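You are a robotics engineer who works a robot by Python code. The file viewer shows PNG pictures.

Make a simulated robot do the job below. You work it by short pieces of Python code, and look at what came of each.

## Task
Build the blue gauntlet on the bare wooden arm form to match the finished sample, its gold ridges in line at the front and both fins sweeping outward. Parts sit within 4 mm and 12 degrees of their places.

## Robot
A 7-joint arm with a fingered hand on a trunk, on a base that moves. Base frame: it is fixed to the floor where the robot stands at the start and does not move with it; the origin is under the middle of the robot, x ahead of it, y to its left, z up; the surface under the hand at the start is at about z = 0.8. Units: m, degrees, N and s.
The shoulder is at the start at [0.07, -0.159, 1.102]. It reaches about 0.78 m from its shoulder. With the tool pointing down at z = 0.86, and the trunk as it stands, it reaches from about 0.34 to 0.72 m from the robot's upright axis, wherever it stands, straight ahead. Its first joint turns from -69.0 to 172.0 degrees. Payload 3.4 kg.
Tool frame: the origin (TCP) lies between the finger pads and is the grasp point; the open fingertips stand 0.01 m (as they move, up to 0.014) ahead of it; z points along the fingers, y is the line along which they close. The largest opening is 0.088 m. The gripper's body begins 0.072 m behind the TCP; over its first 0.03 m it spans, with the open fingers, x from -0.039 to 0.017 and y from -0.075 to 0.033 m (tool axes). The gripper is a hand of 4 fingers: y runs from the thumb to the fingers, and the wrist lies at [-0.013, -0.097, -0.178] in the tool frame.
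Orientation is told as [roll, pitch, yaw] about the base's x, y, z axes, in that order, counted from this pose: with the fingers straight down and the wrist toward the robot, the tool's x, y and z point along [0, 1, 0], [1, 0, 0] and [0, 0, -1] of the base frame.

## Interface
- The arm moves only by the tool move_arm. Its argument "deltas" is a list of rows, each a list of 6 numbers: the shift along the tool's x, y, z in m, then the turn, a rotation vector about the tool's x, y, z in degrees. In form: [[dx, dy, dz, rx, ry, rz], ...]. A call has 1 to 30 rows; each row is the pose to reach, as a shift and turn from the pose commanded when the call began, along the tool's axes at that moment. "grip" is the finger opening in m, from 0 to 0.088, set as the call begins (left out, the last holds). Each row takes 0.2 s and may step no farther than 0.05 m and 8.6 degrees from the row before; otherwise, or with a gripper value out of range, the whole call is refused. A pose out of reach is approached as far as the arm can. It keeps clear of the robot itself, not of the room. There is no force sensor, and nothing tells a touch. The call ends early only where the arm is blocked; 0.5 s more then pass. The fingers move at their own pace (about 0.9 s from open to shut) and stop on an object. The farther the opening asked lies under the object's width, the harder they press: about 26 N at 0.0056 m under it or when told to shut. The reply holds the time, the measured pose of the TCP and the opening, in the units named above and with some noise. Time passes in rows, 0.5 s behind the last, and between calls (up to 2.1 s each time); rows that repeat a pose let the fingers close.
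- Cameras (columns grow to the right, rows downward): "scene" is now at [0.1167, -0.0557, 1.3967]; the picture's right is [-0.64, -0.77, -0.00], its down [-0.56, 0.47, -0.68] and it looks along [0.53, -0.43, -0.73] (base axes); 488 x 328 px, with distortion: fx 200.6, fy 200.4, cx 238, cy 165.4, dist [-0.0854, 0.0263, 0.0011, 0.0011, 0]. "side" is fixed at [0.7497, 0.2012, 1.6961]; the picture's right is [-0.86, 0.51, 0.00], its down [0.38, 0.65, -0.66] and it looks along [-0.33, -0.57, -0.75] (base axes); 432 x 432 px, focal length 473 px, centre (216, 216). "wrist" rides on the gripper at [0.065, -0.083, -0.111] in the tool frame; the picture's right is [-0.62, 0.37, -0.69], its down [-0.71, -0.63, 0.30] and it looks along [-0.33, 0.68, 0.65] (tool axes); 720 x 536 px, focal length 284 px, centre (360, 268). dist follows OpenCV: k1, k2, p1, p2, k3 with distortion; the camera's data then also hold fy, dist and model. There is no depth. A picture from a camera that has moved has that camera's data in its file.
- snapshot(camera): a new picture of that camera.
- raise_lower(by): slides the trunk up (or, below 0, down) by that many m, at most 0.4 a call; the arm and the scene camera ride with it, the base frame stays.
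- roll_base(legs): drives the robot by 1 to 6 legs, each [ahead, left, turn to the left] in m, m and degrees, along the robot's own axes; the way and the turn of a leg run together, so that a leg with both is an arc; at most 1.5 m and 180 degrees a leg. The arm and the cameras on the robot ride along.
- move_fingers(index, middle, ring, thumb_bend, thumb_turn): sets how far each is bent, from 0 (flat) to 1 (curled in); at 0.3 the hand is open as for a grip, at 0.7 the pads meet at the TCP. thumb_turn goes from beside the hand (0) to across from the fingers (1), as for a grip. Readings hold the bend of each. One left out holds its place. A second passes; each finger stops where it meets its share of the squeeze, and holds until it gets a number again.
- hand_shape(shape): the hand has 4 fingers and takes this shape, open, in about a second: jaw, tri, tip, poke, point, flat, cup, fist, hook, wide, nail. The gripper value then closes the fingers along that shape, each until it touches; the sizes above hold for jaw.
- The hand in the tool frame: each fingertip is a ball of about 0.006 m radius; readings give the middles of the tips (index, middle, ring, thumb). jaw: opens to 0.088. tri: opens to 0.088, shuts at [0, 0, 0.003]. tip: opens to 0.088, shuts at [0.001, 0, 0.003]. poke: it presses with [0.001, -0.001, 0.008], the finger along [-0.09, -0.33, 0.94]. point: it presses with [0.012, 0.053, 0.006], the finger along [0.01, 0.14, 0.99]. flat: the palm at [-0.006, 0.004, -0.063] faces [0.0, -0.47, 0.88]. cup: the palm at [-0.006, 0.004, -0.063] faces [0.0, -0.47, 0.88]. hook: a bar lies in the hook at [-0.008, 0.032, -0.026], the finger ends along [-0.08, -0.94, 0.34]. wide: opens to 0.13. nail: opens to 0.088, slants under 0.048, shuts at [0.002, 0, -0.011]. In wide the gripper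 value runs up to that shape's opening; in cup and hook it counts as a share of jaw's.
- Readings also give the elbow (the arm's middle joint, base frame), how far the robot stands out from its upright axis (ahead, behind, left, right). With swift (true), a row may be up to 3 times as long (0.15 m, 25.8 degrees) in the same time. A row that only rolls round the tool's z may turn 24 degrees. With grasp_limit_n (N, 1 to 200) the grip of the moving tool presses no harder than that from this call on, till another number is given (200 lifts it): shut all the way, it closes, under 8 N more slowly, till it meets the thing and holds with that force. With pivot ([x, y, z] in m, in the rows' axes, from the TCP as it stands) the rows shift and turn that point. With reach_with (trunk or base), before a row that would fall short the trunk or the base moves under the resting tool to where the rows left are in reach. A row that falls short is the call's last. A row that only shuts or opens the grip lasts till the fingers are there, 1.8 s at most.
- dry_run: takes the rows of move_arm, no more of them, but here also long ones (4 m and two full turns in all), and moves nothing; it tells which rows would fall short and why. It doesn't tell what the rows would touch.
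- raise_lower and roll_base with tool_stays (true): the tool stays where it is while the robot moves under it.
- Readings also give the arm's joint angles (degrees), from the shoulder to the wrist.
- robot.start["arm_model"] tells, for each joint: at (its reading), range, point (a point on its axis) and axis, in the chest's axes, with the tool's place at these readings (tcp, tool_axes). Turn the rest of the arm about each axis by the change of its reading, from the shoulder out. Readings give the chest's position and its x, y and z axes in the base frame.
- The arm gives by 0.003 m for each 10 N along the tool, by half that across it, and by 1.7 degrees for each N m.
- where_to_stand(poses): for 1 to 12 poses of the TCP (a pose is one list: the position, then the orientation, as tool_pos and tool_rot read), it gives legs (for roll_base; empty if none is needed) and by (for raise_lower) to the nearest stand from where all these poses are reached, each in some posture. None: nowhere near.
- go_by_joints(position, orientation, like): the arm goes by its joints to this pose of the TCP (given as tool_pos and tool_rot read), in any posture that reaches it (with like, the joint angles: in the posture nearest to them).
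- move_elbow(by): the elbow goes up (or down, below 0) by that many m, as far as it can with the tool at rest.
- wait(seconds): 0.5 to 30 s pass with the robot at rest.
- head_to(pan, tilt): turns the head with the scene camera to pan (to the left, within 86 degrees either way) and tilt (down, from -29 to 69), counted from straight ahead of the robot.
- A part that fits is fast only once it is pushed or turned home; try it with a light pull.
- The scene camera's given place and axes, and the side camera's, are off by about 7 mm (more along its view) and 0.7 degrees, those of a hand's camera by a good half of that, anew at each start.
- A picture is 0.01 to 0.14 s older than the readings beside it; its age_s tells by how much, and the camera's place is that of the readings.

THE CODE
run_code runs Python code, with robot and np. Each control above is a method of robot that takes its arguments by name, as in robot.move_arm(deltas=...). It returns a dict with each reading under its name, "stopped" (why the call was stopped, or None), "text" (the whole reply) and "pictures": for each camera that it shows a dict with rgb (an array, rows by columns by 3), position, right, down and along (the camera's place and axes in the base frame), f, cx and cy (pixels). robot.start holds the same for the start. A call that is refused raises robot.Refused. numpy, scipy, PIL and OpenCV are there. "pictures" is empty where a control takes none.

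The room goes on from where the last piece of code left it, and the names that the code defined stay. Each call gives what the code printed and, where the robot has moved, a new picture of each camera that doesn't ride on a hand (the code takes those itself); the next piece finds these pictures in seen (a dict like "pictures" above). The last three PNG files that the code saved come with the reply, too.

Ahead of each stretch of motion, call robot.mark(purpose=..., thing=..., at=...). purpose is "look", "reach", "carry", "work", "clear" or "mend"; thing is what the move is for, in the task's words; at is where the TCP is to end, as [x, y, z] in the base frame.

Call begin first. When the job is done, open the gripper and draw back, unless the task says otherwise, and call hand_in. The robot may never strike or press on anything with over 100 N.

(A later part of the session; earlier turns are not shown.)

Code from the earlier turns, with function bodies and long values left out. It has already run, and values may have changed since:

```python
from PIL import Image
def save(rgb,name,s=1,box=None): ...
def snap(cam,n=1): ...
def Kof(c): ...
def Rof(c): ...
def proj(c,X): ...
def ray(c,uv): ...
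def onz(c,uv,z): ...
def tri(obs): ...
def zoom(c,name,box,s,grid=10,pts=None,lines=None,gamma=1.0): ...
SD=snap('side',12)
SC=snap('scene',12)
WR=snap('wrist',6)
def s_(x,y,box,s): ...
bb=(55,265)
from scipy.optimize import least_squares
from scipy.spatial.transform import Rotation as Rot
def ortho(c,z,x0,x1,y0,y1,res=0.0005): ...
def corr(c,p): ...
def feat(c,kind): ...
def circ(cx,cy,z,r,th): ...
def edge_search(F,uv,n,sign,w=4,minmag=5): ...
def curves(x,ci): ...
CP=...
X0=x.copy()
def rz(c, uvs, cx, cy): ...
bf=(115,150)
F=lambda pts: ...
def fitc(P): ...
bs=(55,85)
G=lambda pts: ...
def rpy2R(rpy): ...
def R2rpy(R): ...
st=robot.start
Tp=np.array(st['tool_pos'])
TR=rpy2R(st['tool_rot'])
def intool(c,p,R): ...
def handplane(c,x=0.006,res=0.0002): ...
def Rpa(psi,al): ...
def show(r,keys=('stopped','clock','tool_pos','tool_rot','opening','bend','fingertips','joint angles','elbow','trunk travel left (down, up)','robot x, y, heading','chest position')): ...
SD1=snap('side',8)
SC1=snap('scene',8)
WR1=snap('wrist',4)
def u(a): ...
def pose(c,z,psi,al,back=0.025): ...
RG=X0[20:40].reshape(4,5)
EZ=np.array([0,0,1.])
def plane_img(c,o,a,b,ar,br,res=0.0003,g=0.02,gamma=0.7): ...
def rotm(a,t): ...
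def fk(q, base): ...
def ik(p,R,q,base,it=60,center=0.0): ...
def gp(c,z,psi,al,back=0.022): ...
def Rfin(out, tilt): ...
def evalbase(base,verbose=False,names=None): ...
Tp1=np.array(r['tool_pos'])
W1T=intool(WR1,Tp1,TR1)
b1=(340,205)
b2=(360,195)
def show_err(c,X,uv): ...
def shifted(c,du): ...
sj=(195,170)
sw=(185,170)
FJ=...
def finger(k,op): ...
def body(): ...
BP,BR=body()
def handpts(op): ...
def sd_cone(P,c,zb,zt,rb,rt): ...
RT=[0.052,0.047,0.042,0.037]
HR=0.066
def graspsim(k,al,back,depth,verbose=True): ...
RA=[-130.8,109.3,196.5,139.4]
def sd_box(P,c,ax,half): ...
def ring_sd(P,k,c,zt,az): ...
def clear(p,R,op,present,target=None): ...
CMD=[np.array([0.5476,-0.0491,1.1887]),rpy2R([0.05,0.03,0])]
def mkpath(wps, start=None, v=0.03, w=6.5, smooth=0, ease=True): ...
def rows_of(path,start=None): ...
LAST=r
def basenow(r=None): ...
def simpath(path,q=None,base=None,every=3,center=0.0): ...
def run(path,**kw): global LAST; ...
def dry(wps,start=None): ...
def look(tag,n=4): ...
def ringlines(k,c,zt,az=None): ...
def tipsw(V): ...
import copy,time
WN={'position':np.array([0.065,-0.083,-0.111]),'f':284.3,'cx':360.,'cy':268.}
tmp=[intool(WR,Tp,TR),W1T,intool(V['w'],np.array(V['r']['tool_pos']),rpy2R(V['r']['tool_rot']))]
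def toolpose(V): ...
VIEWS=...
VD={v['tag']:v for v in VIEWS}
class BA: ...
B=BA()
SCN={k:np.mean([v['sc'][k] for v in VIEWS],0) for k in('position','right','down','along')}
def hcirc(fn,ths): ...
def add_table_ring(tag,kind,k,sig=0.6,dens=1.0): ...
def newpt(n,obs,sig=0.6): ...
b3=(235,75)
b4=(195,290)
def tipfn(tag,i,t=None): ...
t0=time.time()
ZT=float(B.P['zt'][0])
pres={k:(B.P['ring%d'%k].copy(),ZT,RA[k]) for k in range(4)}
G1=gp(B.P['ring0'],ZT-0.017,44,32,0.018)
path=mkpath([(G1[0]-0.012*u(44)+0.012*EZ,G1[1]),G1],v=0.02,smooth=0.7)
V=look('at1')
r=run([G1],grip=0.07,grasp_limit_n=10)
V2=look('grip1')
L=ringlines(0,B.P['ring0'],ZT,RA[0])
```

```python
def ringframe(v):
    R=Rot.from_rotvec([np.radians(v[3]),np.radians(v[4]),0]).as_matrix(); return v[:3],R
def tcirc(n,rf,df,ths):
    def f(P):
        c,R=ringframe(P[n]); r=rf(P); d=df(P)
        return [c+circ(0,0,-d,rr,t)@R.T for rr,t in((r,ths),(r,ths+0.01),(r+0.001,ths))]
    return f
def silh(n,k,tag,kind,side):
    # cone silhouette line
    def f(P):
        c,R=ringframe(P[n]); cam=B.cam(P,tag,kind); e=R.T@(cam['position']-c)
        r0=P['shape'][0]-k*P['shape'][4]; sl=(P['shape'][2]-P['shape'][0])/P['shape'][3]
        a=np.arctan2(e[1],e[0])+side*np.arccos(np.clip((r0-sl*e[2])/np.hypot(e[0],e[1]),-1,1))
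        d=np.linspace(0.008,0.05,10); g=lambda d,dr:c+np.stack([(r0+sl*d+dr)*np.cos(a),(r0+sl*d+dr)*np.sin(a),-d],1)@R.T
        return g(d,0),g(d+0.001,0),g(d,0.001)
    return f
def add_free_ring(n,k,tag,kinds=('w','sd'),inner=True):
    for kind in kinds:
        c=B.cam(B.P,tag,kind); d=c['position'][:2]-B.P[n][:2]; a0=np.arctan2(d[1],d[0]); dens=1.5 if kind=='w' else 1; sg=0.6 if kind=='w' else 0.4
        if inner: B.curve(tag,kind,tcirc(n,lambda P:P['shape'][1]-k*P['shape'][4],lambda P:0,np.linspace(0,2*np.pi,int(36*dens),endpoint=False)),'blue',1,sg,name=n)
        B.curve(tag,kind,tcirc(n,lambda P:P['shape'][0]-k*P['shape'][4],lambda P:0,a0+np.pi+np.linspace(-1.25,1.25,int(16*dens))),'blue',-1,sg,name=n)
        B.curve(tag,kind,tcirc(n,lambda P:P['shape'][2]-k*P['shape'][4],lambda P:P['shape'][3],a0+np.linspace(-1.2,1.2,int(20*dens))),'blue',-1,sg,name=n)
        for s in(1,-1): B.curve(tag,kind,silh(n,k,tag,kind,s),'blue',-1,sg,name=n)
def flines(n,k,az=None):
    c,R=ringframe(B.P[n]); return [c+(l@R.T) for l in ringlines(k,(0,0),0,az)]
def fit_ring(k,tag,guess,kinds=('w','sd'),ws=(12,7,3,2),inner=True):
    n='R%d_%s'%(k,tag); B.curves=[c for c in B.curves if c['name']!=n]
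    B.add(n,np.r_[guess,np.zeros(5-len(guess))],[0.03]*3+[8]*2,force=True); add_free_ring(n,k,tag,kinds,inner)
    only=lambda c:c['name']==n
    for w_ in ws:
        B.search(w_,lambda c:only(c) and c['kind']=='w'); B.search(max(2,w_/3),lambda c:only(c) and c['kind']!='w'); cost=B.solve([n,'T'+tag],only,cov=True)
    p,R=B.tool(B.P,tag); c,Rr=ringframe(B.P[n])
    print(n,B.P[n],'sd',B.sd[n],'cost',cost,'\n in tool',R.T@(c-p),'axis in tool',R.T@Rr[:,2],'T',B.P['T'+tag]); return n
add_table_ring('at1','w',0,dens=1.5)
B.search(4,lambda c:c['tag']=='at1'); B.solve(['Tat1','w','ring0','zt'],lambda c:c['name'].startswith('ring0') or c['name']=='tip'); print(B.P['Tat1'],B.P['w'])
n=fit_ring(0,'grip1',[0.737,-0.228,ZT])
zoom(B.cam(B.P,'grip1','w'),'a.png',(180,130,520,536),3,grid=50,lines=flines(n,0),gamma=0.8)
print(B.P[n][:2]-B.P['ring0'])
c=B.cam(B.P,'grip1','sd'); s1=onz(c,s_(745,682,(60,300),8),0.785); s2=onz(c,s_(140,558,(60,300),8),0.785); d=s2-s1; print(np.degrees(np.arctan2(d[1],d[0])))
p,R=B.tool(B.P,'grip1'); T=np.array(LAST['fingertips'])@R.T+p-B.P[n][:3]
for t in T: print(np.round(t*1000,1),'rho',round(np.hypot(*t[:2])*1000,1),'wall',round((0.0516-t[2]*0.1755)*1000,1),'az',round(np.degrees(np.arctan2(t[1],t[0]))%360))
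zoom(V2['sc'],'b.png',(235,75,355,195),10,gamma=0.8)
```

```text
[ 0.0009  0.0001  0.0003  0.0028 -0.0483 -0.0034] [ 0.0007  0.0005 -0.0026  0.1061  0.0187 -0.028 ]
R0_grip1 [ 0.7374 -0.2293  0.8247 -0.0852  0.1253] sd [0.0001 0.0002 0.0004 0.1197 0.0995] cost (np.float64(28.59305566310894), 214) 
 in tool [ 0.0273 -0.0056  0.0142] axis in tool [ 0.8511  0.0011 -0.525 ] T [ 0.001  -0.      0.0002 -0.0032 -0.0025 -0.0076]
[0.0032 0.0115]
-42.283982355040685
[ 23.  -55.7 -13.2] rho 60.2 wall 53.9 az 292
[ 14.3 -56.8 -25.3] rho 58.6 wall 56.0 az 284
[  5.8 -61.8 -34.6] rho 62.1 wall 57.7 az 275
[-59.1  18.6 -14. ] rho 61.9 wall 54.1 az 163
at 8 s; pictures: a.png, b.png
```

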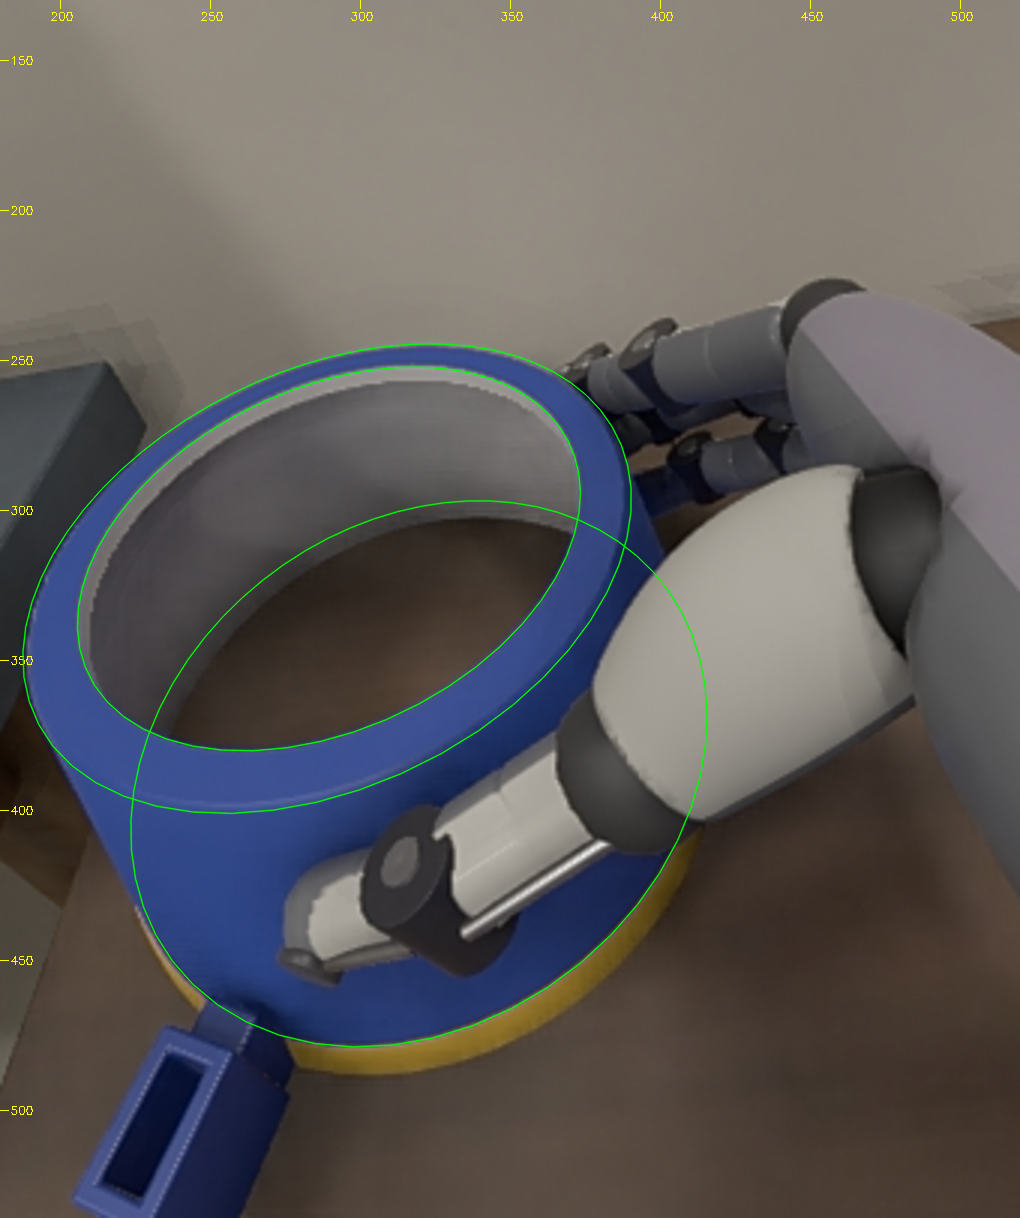

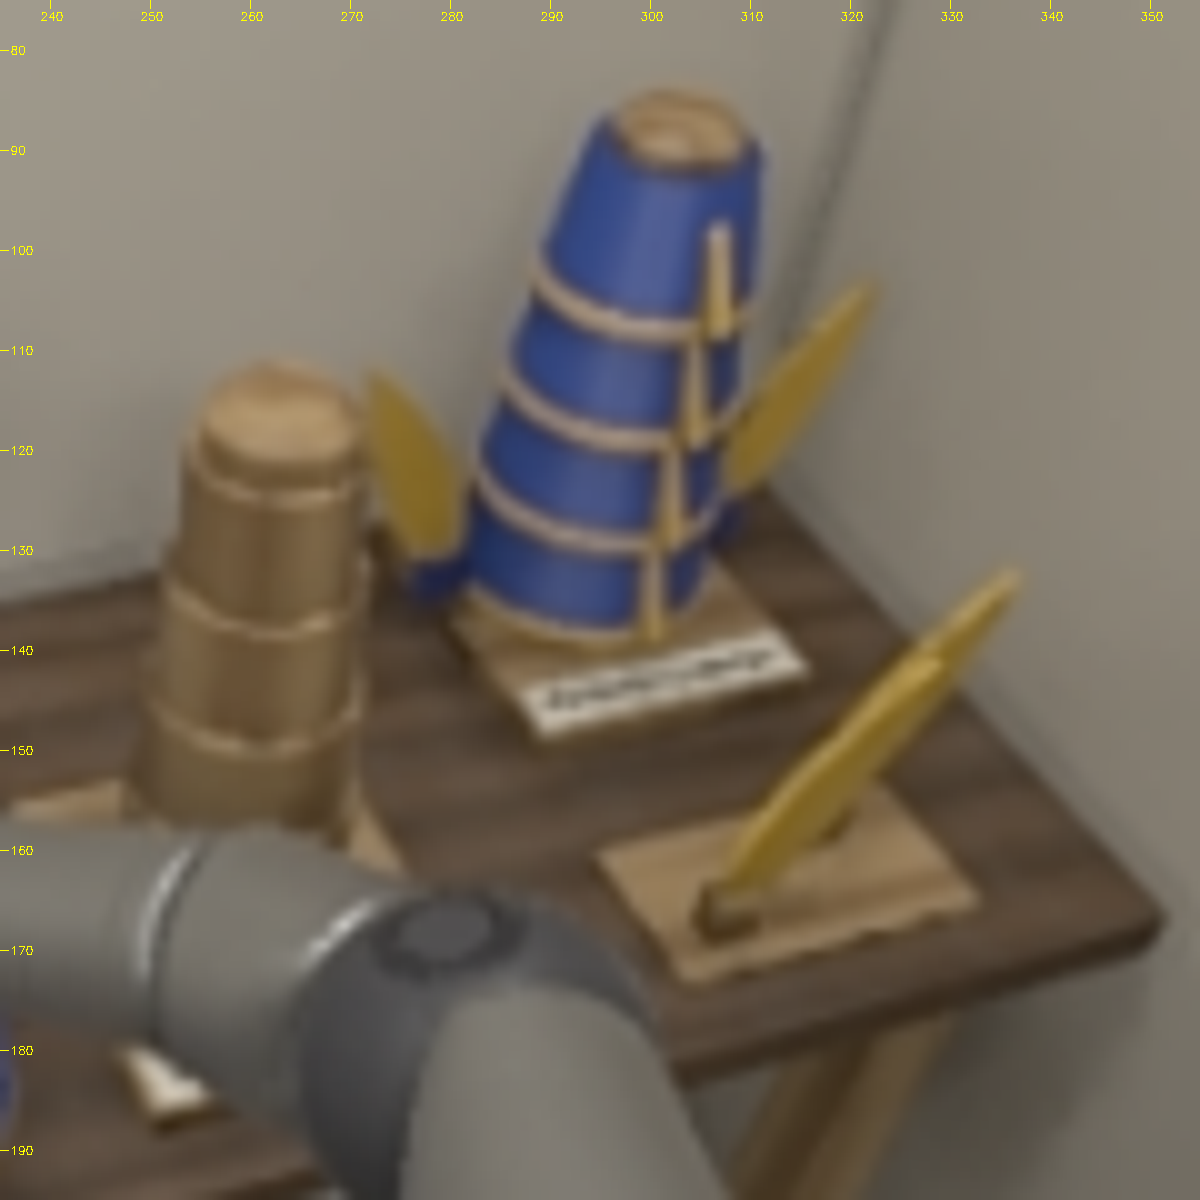

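```python
robot.mark(purpose='carry',thing='largest blue ring',at=[0.485,-0.473,0.83])
r=run(mkpath([(G1[0]+0.02*EZ,G1[1])],v=0.007)); show(r,('opening','bend','fingertips'))
def lookadd(tag,n=3):
    V=look(tag,n); B.addview(V)
    if SCN is not None: V['scnom']=SCN
    return V
V=lookadd('lift1')
n=fit_ring(0,'lift1',[0.7374,-0.2293,ZT+0.02])
zoom(B.cam(B.P,'lift1','w'),'a.png',(150,130,520,536),3,grid=50,lines=flines(n,0),gamma=0.8)
zoom(B.cam(B.P,'lift1','sd'),'c.png',(60,300,200,420),8,lines=flines(n,0),gamma=0.8)
```

```text
stopped None t 9.8 pos [0.7202, -0.2508, 0.8299] err mm [-1.   2.3  1.6] deg [ 0.21 -0.07 -0.1 ] open 0.0745 
 q [71.2, 45.5, 84.1, 60.9, 7.7, 13.0, -24.8] elbow [0.2741, -0.3393, 1.0297] chest [0.0015, -0.0004, 1.1023]
opening 0.0745
bend [0.37, 0.38, 0.38, 0.34, 1.0]
fingertips [[0.0055, 0.0424, 0.0039], [-0.0094, 0.0412, 0.0029], [-0.0226, 0.0419, -0.0003], [0.0001, -0.0532, -0.0002]]
R0_lift1 [ 0.7439 -0.2228  0.825   0.0247  0.141 ] sd [0.0001 0.0002 0.0004 0.1281 0.1069] cost (np.float64(29.66975250409151), 218) 
 in tool [ 0.0153 -0.0049  0.0328] axis in tool [ 0.8506  0.0003 -0.5258] T [ 0.0007 -0.0004  0.0002 -0.0039 -0.0141 -0.0095]
at 10 s; pictures: scene, side, a.png, c.png
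```

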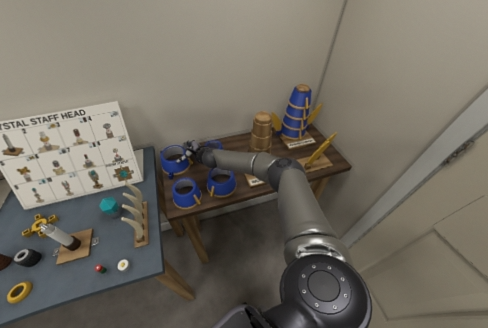

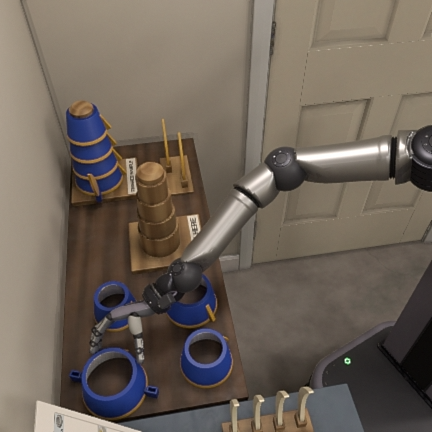

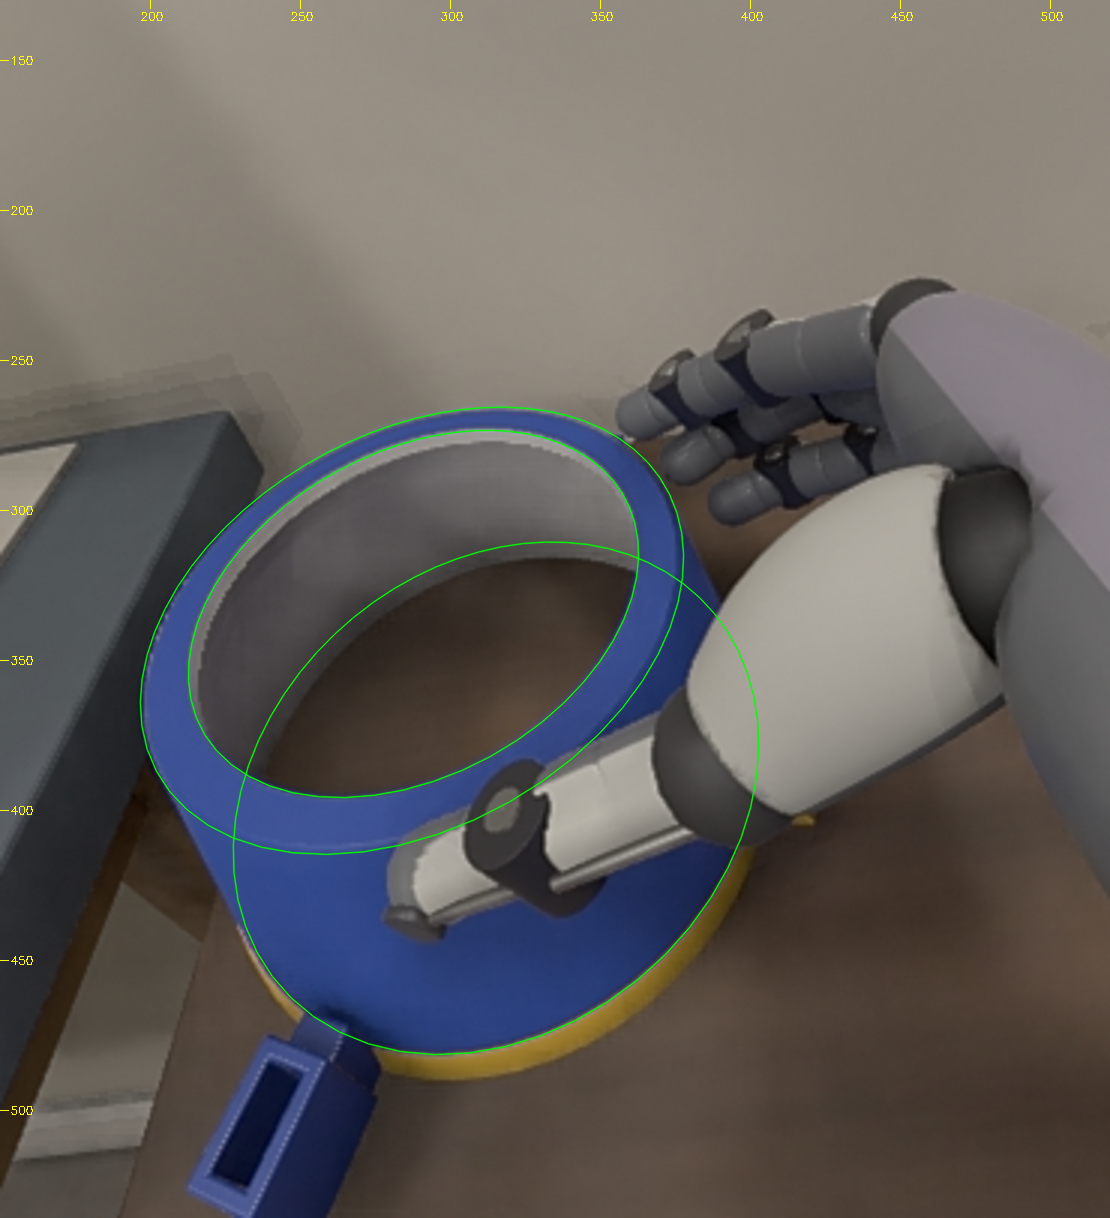

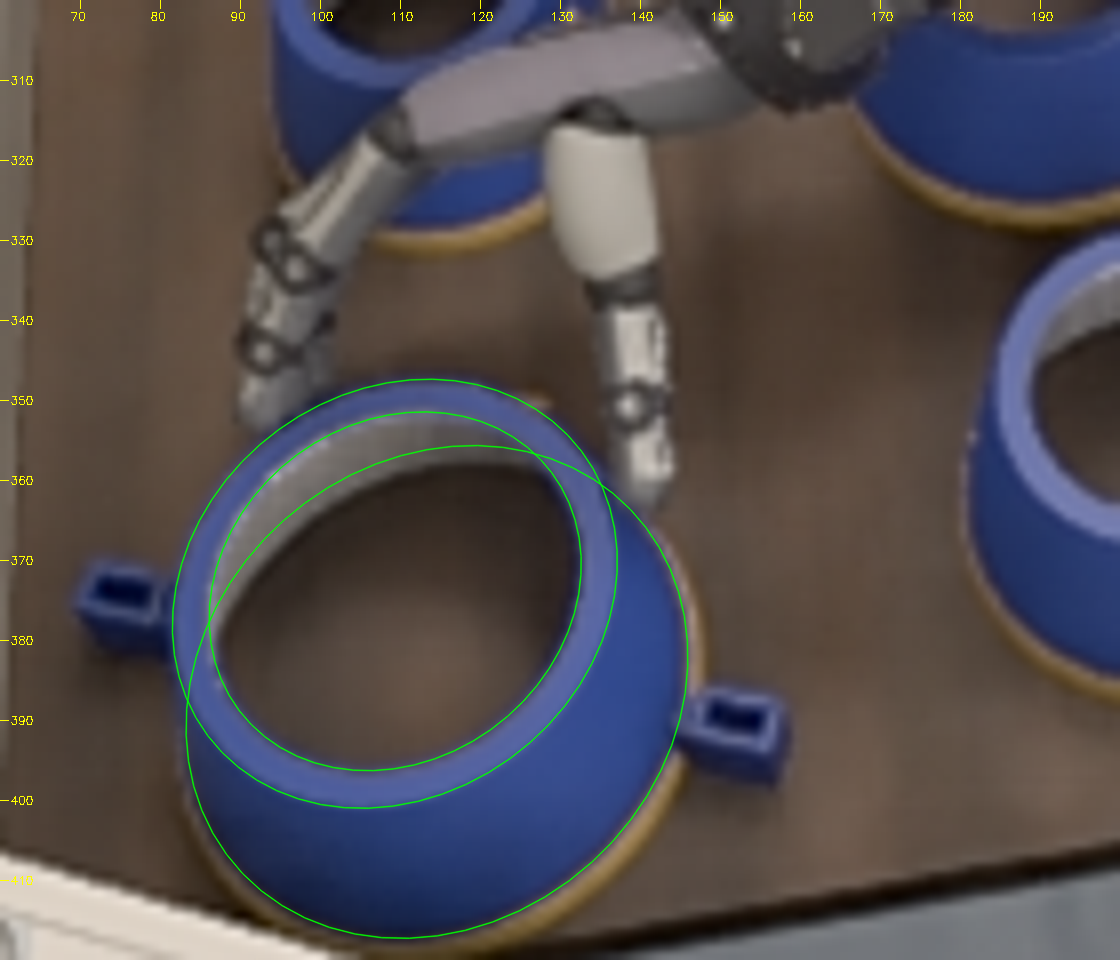

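```python
w=snap('wrist',2); print(w['age_s'],V['w']['age_s'],V2['w']['age_s'])
def crop(c,box,s): 
    a=np.clip(255*(np.clip(c['rgb'],0,255)/255.)**0.75,0,255).astype(np.uint8); return np.array(Image.fromarray(a).crop(box).resize(((box[2]-box[0])*s,(box[3]-box[1])*s),Image.BICUBIC))
bx=(250,200,500,510)
Image.fromarray(np.vstack([np.hstack([crop(c,bx,2) for c in (WR,VD['at1']['w'],VD['grip1']['w'])]),np.hstack([crop(c,bx,2) for c in (VD['lift1']['w'],w,w)])])).save('a.png')
sd=snap('side',4); bx=(75,305,165,385)
Image.fromarray(np.vstack([np.hstack([crop(c,bx,8) for c in (VD['at1']['sd'],VD['grip1']['sd'])]),np.hstack([crop(c,bx,8) for c in (VD['lift1']['sd'],sd)])])).save('b.png')
print(VD['at1']['r']['fingertips'],VD['at1']['r']['bend'])
print(dry([(CMD[0],CMD[1])])); print(np.array(LAST['fingertips'])@CMD[1].T+CMD[0])
```

```text
0.093 0.093 0.079
[[0.0043, 0.0695, -0.0122], [-0.0086, 0.0709, -0.011], [-0.0231, 0.0708, -0.0139], [0.0009, -0.0704, -0.0128]] [0.13, 0.15, 0.12, 0.0, 1.0]
every row is in reach
fingertips at the last pose, as now bent (base frame): [[0.753, -0.278, 0.832], [0.748, -0.283, 0.82], [0.741, -0.29, 0.81], [0.684, -0.213, 0.829]]
[[ 0.7551 -0.2792  0.8309]
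 [ 0.748  -0.2845  0.8188]
 [ 0.7415 -0.2917  0.8093]
 [ 0.6841 -0.2149  0.8285]]
at 10 s; pictures: scene, side, a.png, b.png
```

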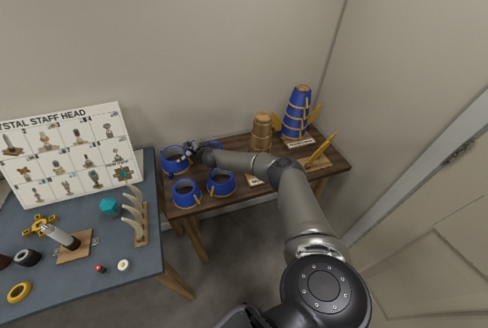

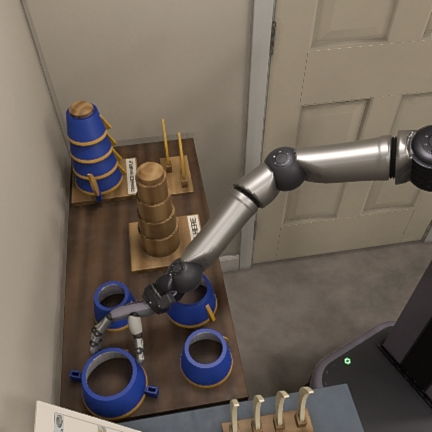

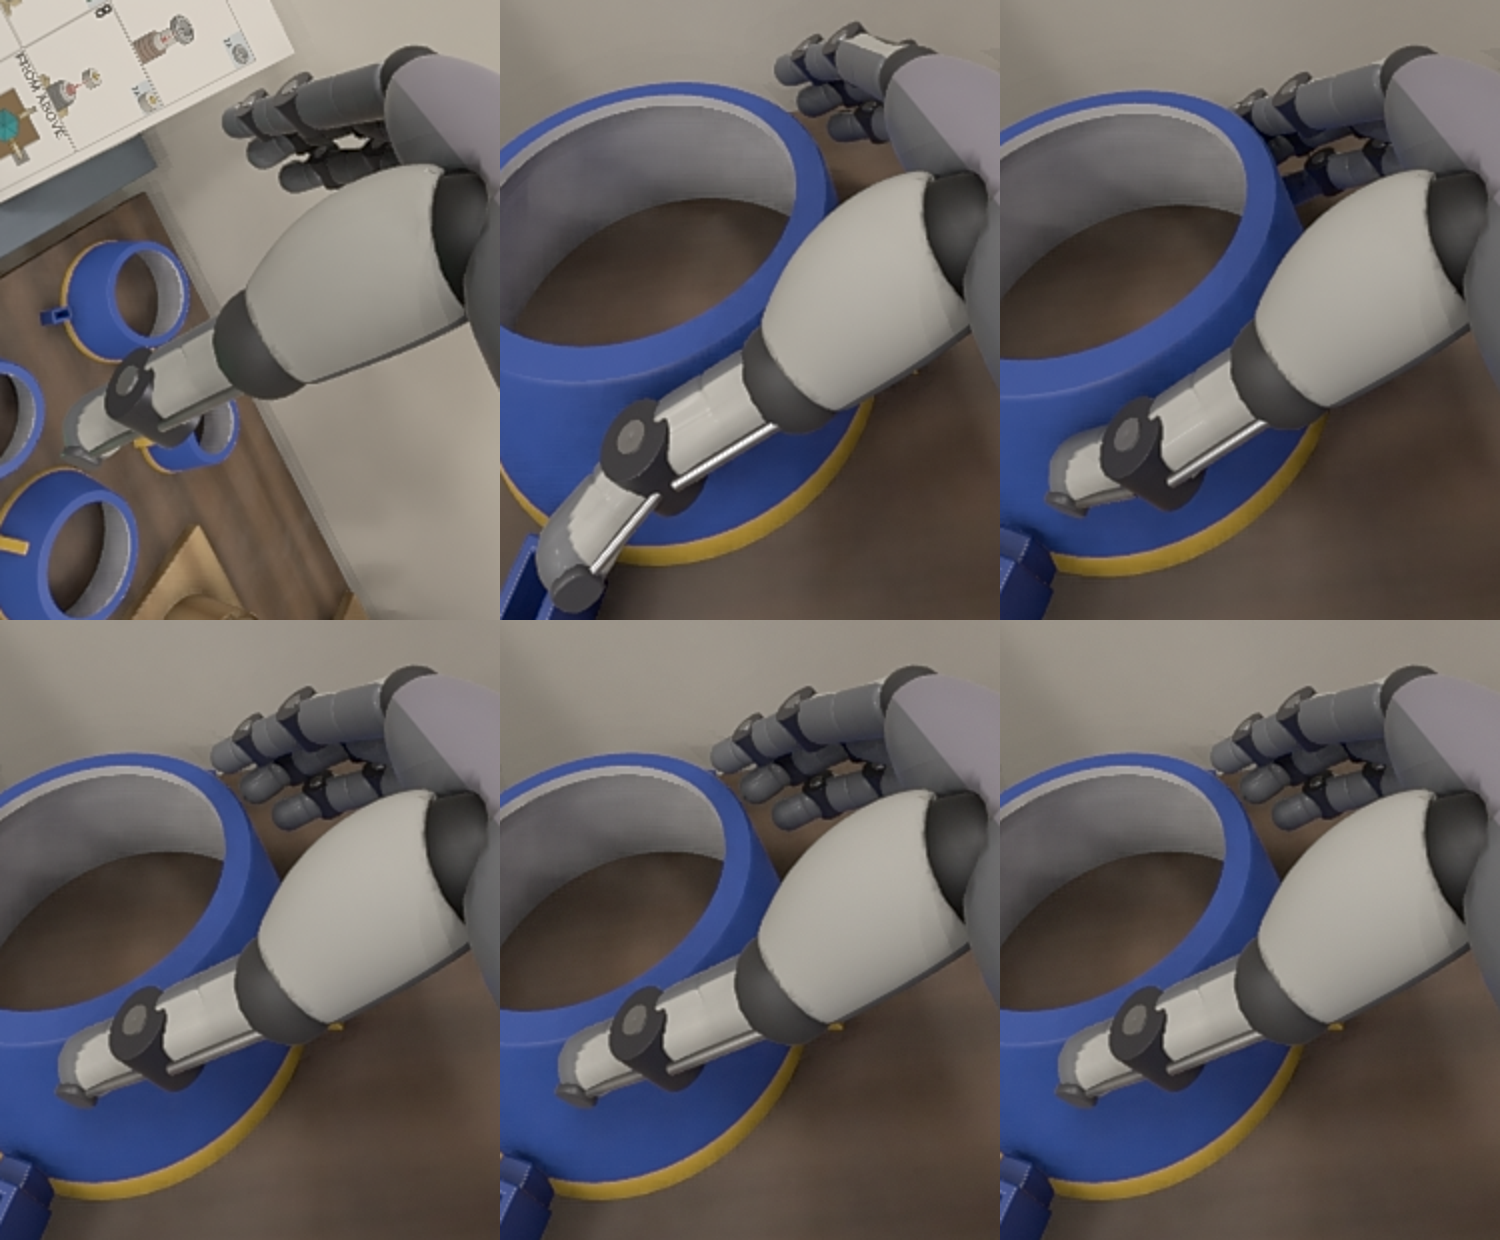

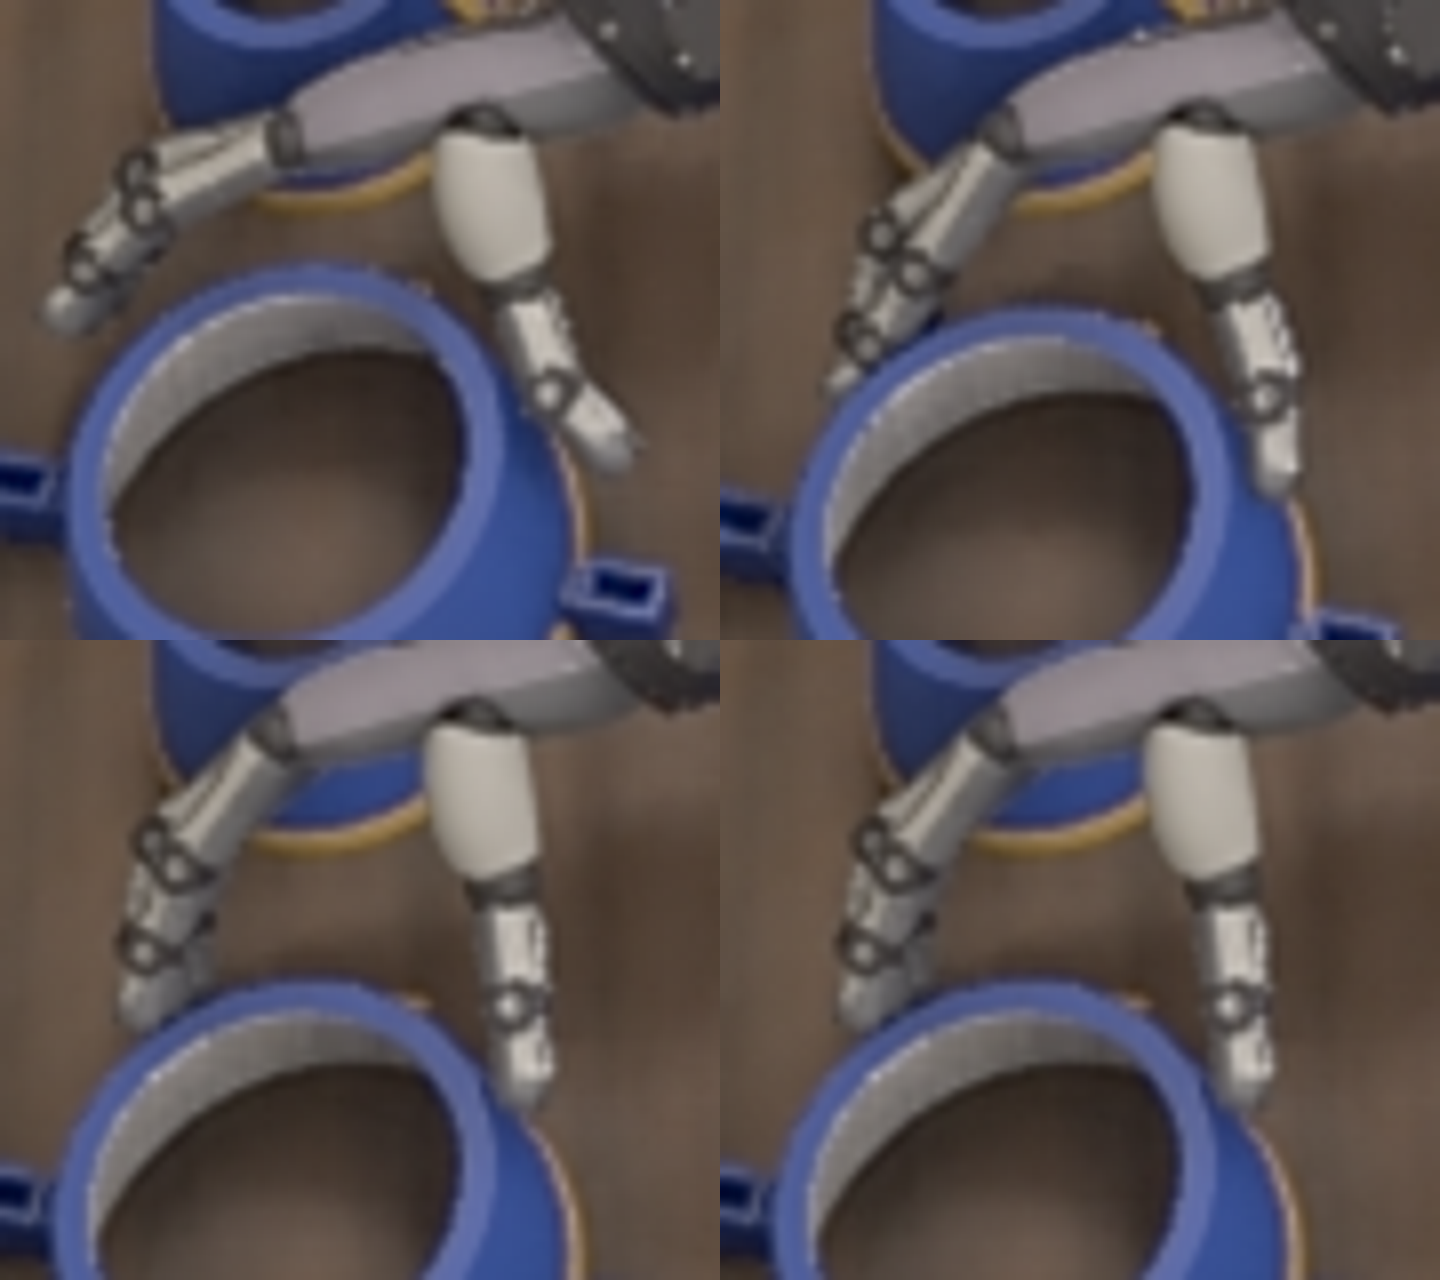

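```python
ims=[]
for tag in('at1','grip1','lift1'):
    p,R=B.tool(B.P,tag); c=B.cam(B.P,tag,'sd')
    ims.append(plane_img(c,p+R[:,0]*0.008,R[:,1],R[:,2],(-0.085,0.085),(-0.11,0.05),res=0.00028))
Image.fromarray(np.hstack(ims)).save('a.png')
```

```text
at 10 s; pictures: a.png
```

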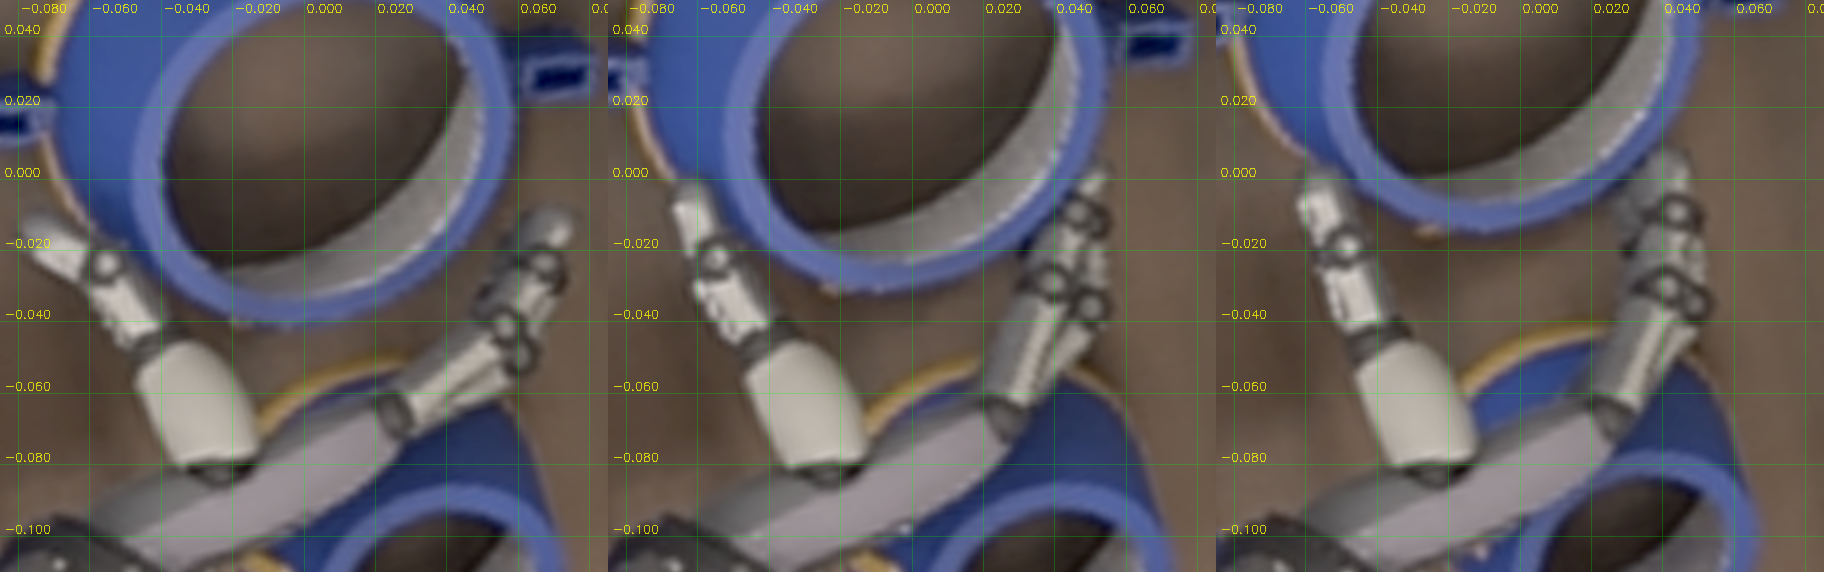

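```python
FJ['i']=(np.array([[0.009,0.025,-0.066],[0.0065,0.0435,-0.033],[0.0055,0.048,-0.012],[0.005,0.049,0.002]]),np.array([[0.009,0.025,-0.066],[0.0065,0.055,-0.042],[0.0055,0.065,-0.0245],[0.0045,0.0695,-0.0115]]),[0.008,0.0075,0.0068,0.006])
FJ['m']=(FJ['i'][0]+np.array([[-0.018,0.002,0],[-0.0158,0.004,-0.002],[-0.0147,0.003,0],[-0.014,0.001,0.0005]]),FJ['i'][1]+np.array([[-0.018,0.002,0],[-0.0158,0.003,-0.003],[-0.0147,0.002,0],[-0.0135,0.0007,0.0005]]),FJ['i'][2])
FJ['r']=(FJ['i'][0]+np.array([[-0.036,0.002,-0.001],[-0.032,0.001,-0.002],[-0.0295,0.001,-0.002],[-0.028,0.001,-0.002]]),FJ['i'][1]+np.array([[-0.036,0.002,-0.001],[-0.032,0.001,-0.002],[-0.0295,0.001,-0.002],[-0.028,0.001,-0.002]]),FJ['i'][2])
FJ['t']=(np.array([[0.002,-0.024,-0.080],[0.001,-0.037,-0.043],[0.0,-0.044,-0.017],[0,-0.0495,0.001]]),np.array([[0.002,-0.024,-0.080],[0.001,-0.041,-0.045],[0.0,-0.056,-0.024],[0,-0.0702,-0.0122]]),[0.013,0.009,0.008,0.007])
def asym(k,al,back,depth,fop=0.128,verbose=True):
    R=Rpa(0,al); cone=lambda P:sd_cone(P,(0,0),-HR,0,RT[k]+0.0112,RT[k]-0.0003)
    for lat in np.arange(-0.01,0.05,0.00025):
        p=np.array([-back,lat,-depth]); g={}
        for f in 'imr':
            P,rad,t=finger(f,fop); P=P@R.T+p; d,cp=cone(P); d=d-rad; i=d.argmin(); g[f]=(d[i],cp[i],(cp[i]-P[i])/np.linalg.norm(cp[i]-P[i]),t[i])
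        if min(v[0] for v in g.values())<=0: break
    for op in np.arange(0.13,0.0,-0.0005):
        P,rad,t=finger('t',op); P=P@R.T+p; d,cp=cone(P); d=d-rad; i=d.argmin()
        if d[i]<=0: g['t']=(op,cp[i],(cp[i]-P[i])/np.linalg.norm(cp[i]-P[i]),t[i]); break
    ct=g['t'][1]; cf=np.mean([g[f][1] for f in 'im'],0); l=(cf-ct)/np.linalg.norm(cf-ct); s=''
    for f in 'imrt':
        a,c,n,t=g[f]; s+=' %s %.4f z%.0f t%.1f a%.0f |'%(f,a,c[2]*1000,t,np.degrees(np.arccos(n@(l if f=='t' else -l))))
    P=BP@R.T+p; dr=(cone(P)[0]-BR).min(); df=(sd_cone(P,(0,0),0,0.3,RT[k]-0.010,RT[k]-0.010)[0]-BR).min()
    if verbose: print('k%d al%d back%.3f dep%.3f lat%.4f'%(k,al,back,depth,lat),s,'palm %.3f form %.3f'%(dr,df))
    return lat
for al in (26,32):
    for back in (0.004,0.008,0.012,0.016):
        for dep in (0.018,0.024): asym(0,al,back,dep)
c=B.cam(B.P,'lift1','sd'); s1=onz(c,s_(735,717,(60,300),8),0.785); s2=onz(c,s_(124,591,(60,300),8),0.785); d=s2-s1; print(np.degrees(np.arctan2(d[1],d[0])))
```

```text
k0 al26 back0.004 dep0.018 lat0.0110  i -0.0000 z-0 t1.6 a30 | m 0.0010 z-22 t3.0 a18 | r 0.0022 z-34 t3.0 a24 | t 0.0975 z-11 t2.0 a23 | palm 0.008 form 0.010
k0 al26 back0.004 dep0.024 lat0.0095  i -0.0000 z0 t0.8 a50 | m 0.0013 z-28 t3.0 a16 | r 0.0025 z-40 t3.0 a22 | t 0.1050 z-15 t1.8 a29 | palm 0.005 form 0.010
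k0 al26 back0.008 dep0.018 lat0.0130  i -0.0000 z-7 t2.6 a22 | m 0.0004 z-22 t3.0 a22 | r 0.0021 z-34 t3.0 a29 | t 0.0885 z-14 t2.2 a22 | palm 0.011 form 0.014
k0 al26 back0.008 dep0.024 lat0.0120  i -0.0002 z-13 t2.6 a24 | m 0.0003 z-28 t3.0 a24 | r 0.0020 z-40 t3.0 a31 | t 0.0940 z-18 t2.0 a23 | palm 0.009 form 0.014
k0 al26 back0.012 dep0.018 lat0.0145  i -0.0000 z-10 t3.0 a18 | m 0.0006 z-22 t3.0 a22 | r 0.0028 z-35 t3.0 a28 | t 0.0830 z-18 t2.8 a21 | palm 0.015 form 0.018
k0 al26 back0.012 dep0.024 lat0.0135  i -0.0001 z-15 t2.9 a20 | m 0.0004 z-28 t3.0 a24 | r 0.0026 z-41 t3.0 a30 | t 0.0870 z-22 t2.5 a22 | palm 0.012 form 0.018
k0 al26 back0.016 dep0.018 lat0.0163  i -0.0001 z-10 t3.0 a19 | m 0.0008 z-22 t3.0 a23 | r 0.0035 z-35 t3.0 a29 | t 0.0785 z-21 t3.0 a23 | palm 0.018 form 0.022
k0 al26 back0.016 dep0.024 lat0.0150  i -0.0000 z-16 t3.0 a19 | m 0.0009 z-28 t3.0 a23 | r 0.0035 z-41 t3.0 a29 | t 0.0825 z-26 t3.0 a23 | palm 0.016 form 0.022
k0 al32 back0.004 dep0.018 lat0.0108  i -0.0001 z0 t1.8 a32 | m 0.0015 z-21 t3.0 a20 | r 0.0034 z-32 t3.0 a27 | t 0.0985 z-9 t1.9 a23 | palm 0.008 form 0.006
k0 al32 back0.004 dep0.024 lat0.0090  i -0.0001 z-1 t1.4 a35 | m 0.0021 z-27 t3.0 a21 | r 0.0039 z-38 t3.0 a28 | t 0.1070 z-11 t1.7 a26 | palm 0.006 form 0.006
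k0 al32 back0.008 dep0.018 lat0.0128  i -0.0001 z-5 t2.5 a22 | m 0.0010 z-21 t3.0 a22 | r 0.0034 z-32 t3.0 a29 | t 0.0890 z-12 t2.2 a22 | palm 0.012 form 0.009
k0 al32 back0.008 dep0.024 lat0.0115  i -0.0001 z-3 t1.6 a32 | m 0.0011 z-27 t3.0 a21 | r 0.0035 z-38 t3.0 a28 | t 0.0955 z-16 t2.0 a26 | palm 0.009 form 0.010
k0 al32 back0.012 dep0.018 lat0.0143  i -0.0000 z-8 t2.8 a18 | m 0.0011 z-21 t3.0 a21 | r 0.0042 z-32 t3.0 a28 | t 0.0835 z-18 t2.8 a22 | palm 0.015 form 0.013
k0 al32 back0.012 dep0.024 lat0.0133  i -0.0001 z-14 t2.8 a20 | m 0.0010 z-27 t3.0 a24 | r 0.0040 z-38 t3.0 a30 | t 0.0875 z-21 t2.5 a22 | palm 0.012 form 0.013
k0 al32 back0.016 dep0.018 lat0.0160  i -0.0002 z-9 t3.0 a18 | m 0.0014 z-21 t3.0 a23 | r 0.0050 z-32 t3.0 a30 | t 0.0790 z-21 t3.0 a23 | palm 0.018 form 0.017
k0 al32 back0.016 dep0.024 lat0.0148  i -0.0001 z-15 t3.0 a18 | m 0.0015 z-27 t3.0 a23 | r 0.0050 z-38 t3.0 a30 | t 0.0830 z-26 t3.0 a23 | palm 0.015 form 0.017
-42.276313294289444
at 10 s; pictures: none, as the robot has not moved
```

```python
def gp2(c,zt,psi,al,back,depth,lat,roll=0):
    return np.array([c[0],c[1],zt-depth])-back*u(psi)+lat*u(psi+90),Rpa(psi,al)@rotm(EZ,np.radians(roll))
def gaps(p,R,k,c,zt,ops):
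    o={}
    for f,op in zip('imrt',ops):
        P,rad,t=finger(f,op); P=P@R.T+p; d,cp=sd_cone(P,c,zt-HR,zt,RT[k]+0.0112,RT[k]-0.0003); d=d-rad; i=d.argmin(); o[f]=(round(d[i]*1000,1),round((cp[i,2]-zt)*1000),round(t[i],1))
    return o
c1=B.P['R0_lift1'][:2].copy(); RA[0]=-132.3; pres[0]=(c1,ZT,RA[0])
G1=gp2(c1,ZT,44,30,0.010,0.019,0.0120,2.5)
print(gaps(*G1,0,c1,ZT,[0.129]*4),clear(*G1,0.129,pres))
OFF=np.array([0.0004,0.0014,0.0009])  # measured minus commanded here
robot.mark(purpose='mend',thing='largest blue ring',at=[float(a) for a in G1[0]])
G1c=(G1[0]-OFF,G1[1])
mid=(G1c[0]-0.015*u(44)+0.012*EZ-0.006*u(134),G1[1])
path=[(CMD[0]+0.001*u(134),CMD[1])]+mkpath([mid,G1c],v=0.009,smooth=0.8)
print(len(path))
for p,R in path: print(clear(p+OFF,R,0.129,pres))
```

```text
{'i': (np.float64(2.1), -11, np.float64(2.8)), 'm': (np.float64(2.5), -25, np.float64(3.0)), 'r': (np.float64(4.6), -37, np.float64(3.0)), 't': (np.float64(11.4), 0, np.float64(1.2))} {'ring1': 2, 'ridge1': 15, 'sock1': 23, 'ring2': 21, 'ring3': 29, 'table': 25}
7
{'ring1': 22, 'ring2': 33, 'ring4': 20}
{'ring1': 21, 'ring2': 31, 'ring4': 21}
{'ring1': 19, 'ring2': 28, 'ring4': 25}
{'ring1': 15, 'ridge1': 34, 'ring2': 25, 'ring4': 30, 'table': 37}
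{'ring1': 10, 'ridge1': 26, 'sock1': 34, 'ring2': 22, 'ring3': 38, 'ring4': 36, 'table': 32}
{'ring1': 4, 'ridge1': 19, 'sock1': 27, 'ring2': 21, 'ring3': 32, 'table': 27}
{'ring1': 2, 'ridge1': 15, 'sock1': 23, 'ring2': 21, 'ring3': 29, 'table': 25}
at 10 s; pictures: none, as the robot has not moved
```

```python
r=run(path,grip=0.13,grasp_limit_n=7); show(r,('opening','bend','fingertips'))
V=lookadd('at1b')
n=fit_ring(0,'at1b',[c1[0],c1[1],ZT])
p,R=B.tool(B.P,'at1b'); print(gaps(p,R,0,B.P[n][:2],B.P[n][2],[0.129]*4))
def tipgaps(n,k,tag):
    p,R=B.tool(B.P,tag); c,Rr=ringframe(B.P[n]); T=(np.array(VD[tag]['r']['fingertips'])@R.T+p-c)@Rr
    for t in T: print('  depth %.1f gap %.1f az %.0f'%(-t[2]*1000,(np.hypot(*t[:2])-(0.0516-0.0051*k-t[2]*0.1755))*1000,np.degrees(np.arctan2(t[1],t[0]))%360))
tipgaps(n,0,'at1b')
def handview(tag,name='b.png'):
    p,R=B.tool(B.P,tag); c=B.cam(B.P,tag,'sd')
    Image.fromarray(plane_img(c,p+R[:,0]*0.008,R[:,1],R[:,2],(-0.095,0.095),(-0.11,0.07),res=0.00022)).save(name)
zoom(B.cam(B.P,'at1b','w'),'a.png',(150,130,520,536),3,grid=50,lines=flines(n,0),gamma=0.8); handview('at1b')
```

```text
stopped None t 12.3 pos [0.7275, -0.2211, 0.8066] err mm [-0.4  1.4  1.2] deg [-0.17  0.08  0.36] open 0.1295 
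 q [65.0, 39.9, 91.7, 56.5, 5.2, 14.3, -25.0] elbow [0.2791, -0.318, 1.0048] chest [0.0011, -0.0016, 1.1039]
opening 0.1295
bend [0.13, 0.15, 0.12, 0.0, 1.0]
fingertips [[0.005, 0.0699, -0.0115], [-0.0094, 0.0715, -0.0104], [-0.0228, 0.0712, -0.0146], [-0.0001, -0.071, -0.0133]]
R0_at1b [ 0.7441 -0.2228  0.8248 -0.0598  0.1416] sd [0.0001 0.0002 0.0004 0.1213 0.1046] cost (np.float64(28.62763835721973), 211) 
 in tool [ 0.0212  0.0112 -0.0004] axis in tool [ 0.8647 -0.0367 -0.5009] T [ 0.0006 -0.0003  0.0003 -0.0063  0.0056 -0.0011]
{'i': (np.float64(2.1), -10, np.float64(2.8)), 'm': (np.float64(2.5), -24, np.float64(3.0)), 'r': (np.float64(4.7), -36, np.float64(3.0)), 't': (np.float64(11.7), 0, np.float64(1.2))}
  depth 10.6 gap 7.5 az 296
  depth 23.7 gap 8.3 az 291
  depth 33.2 gap 10.6 az 283
  depth 9.0 gap 32.3 az 148
at 12 s; pictures: scene, side, a.png, b.png
```

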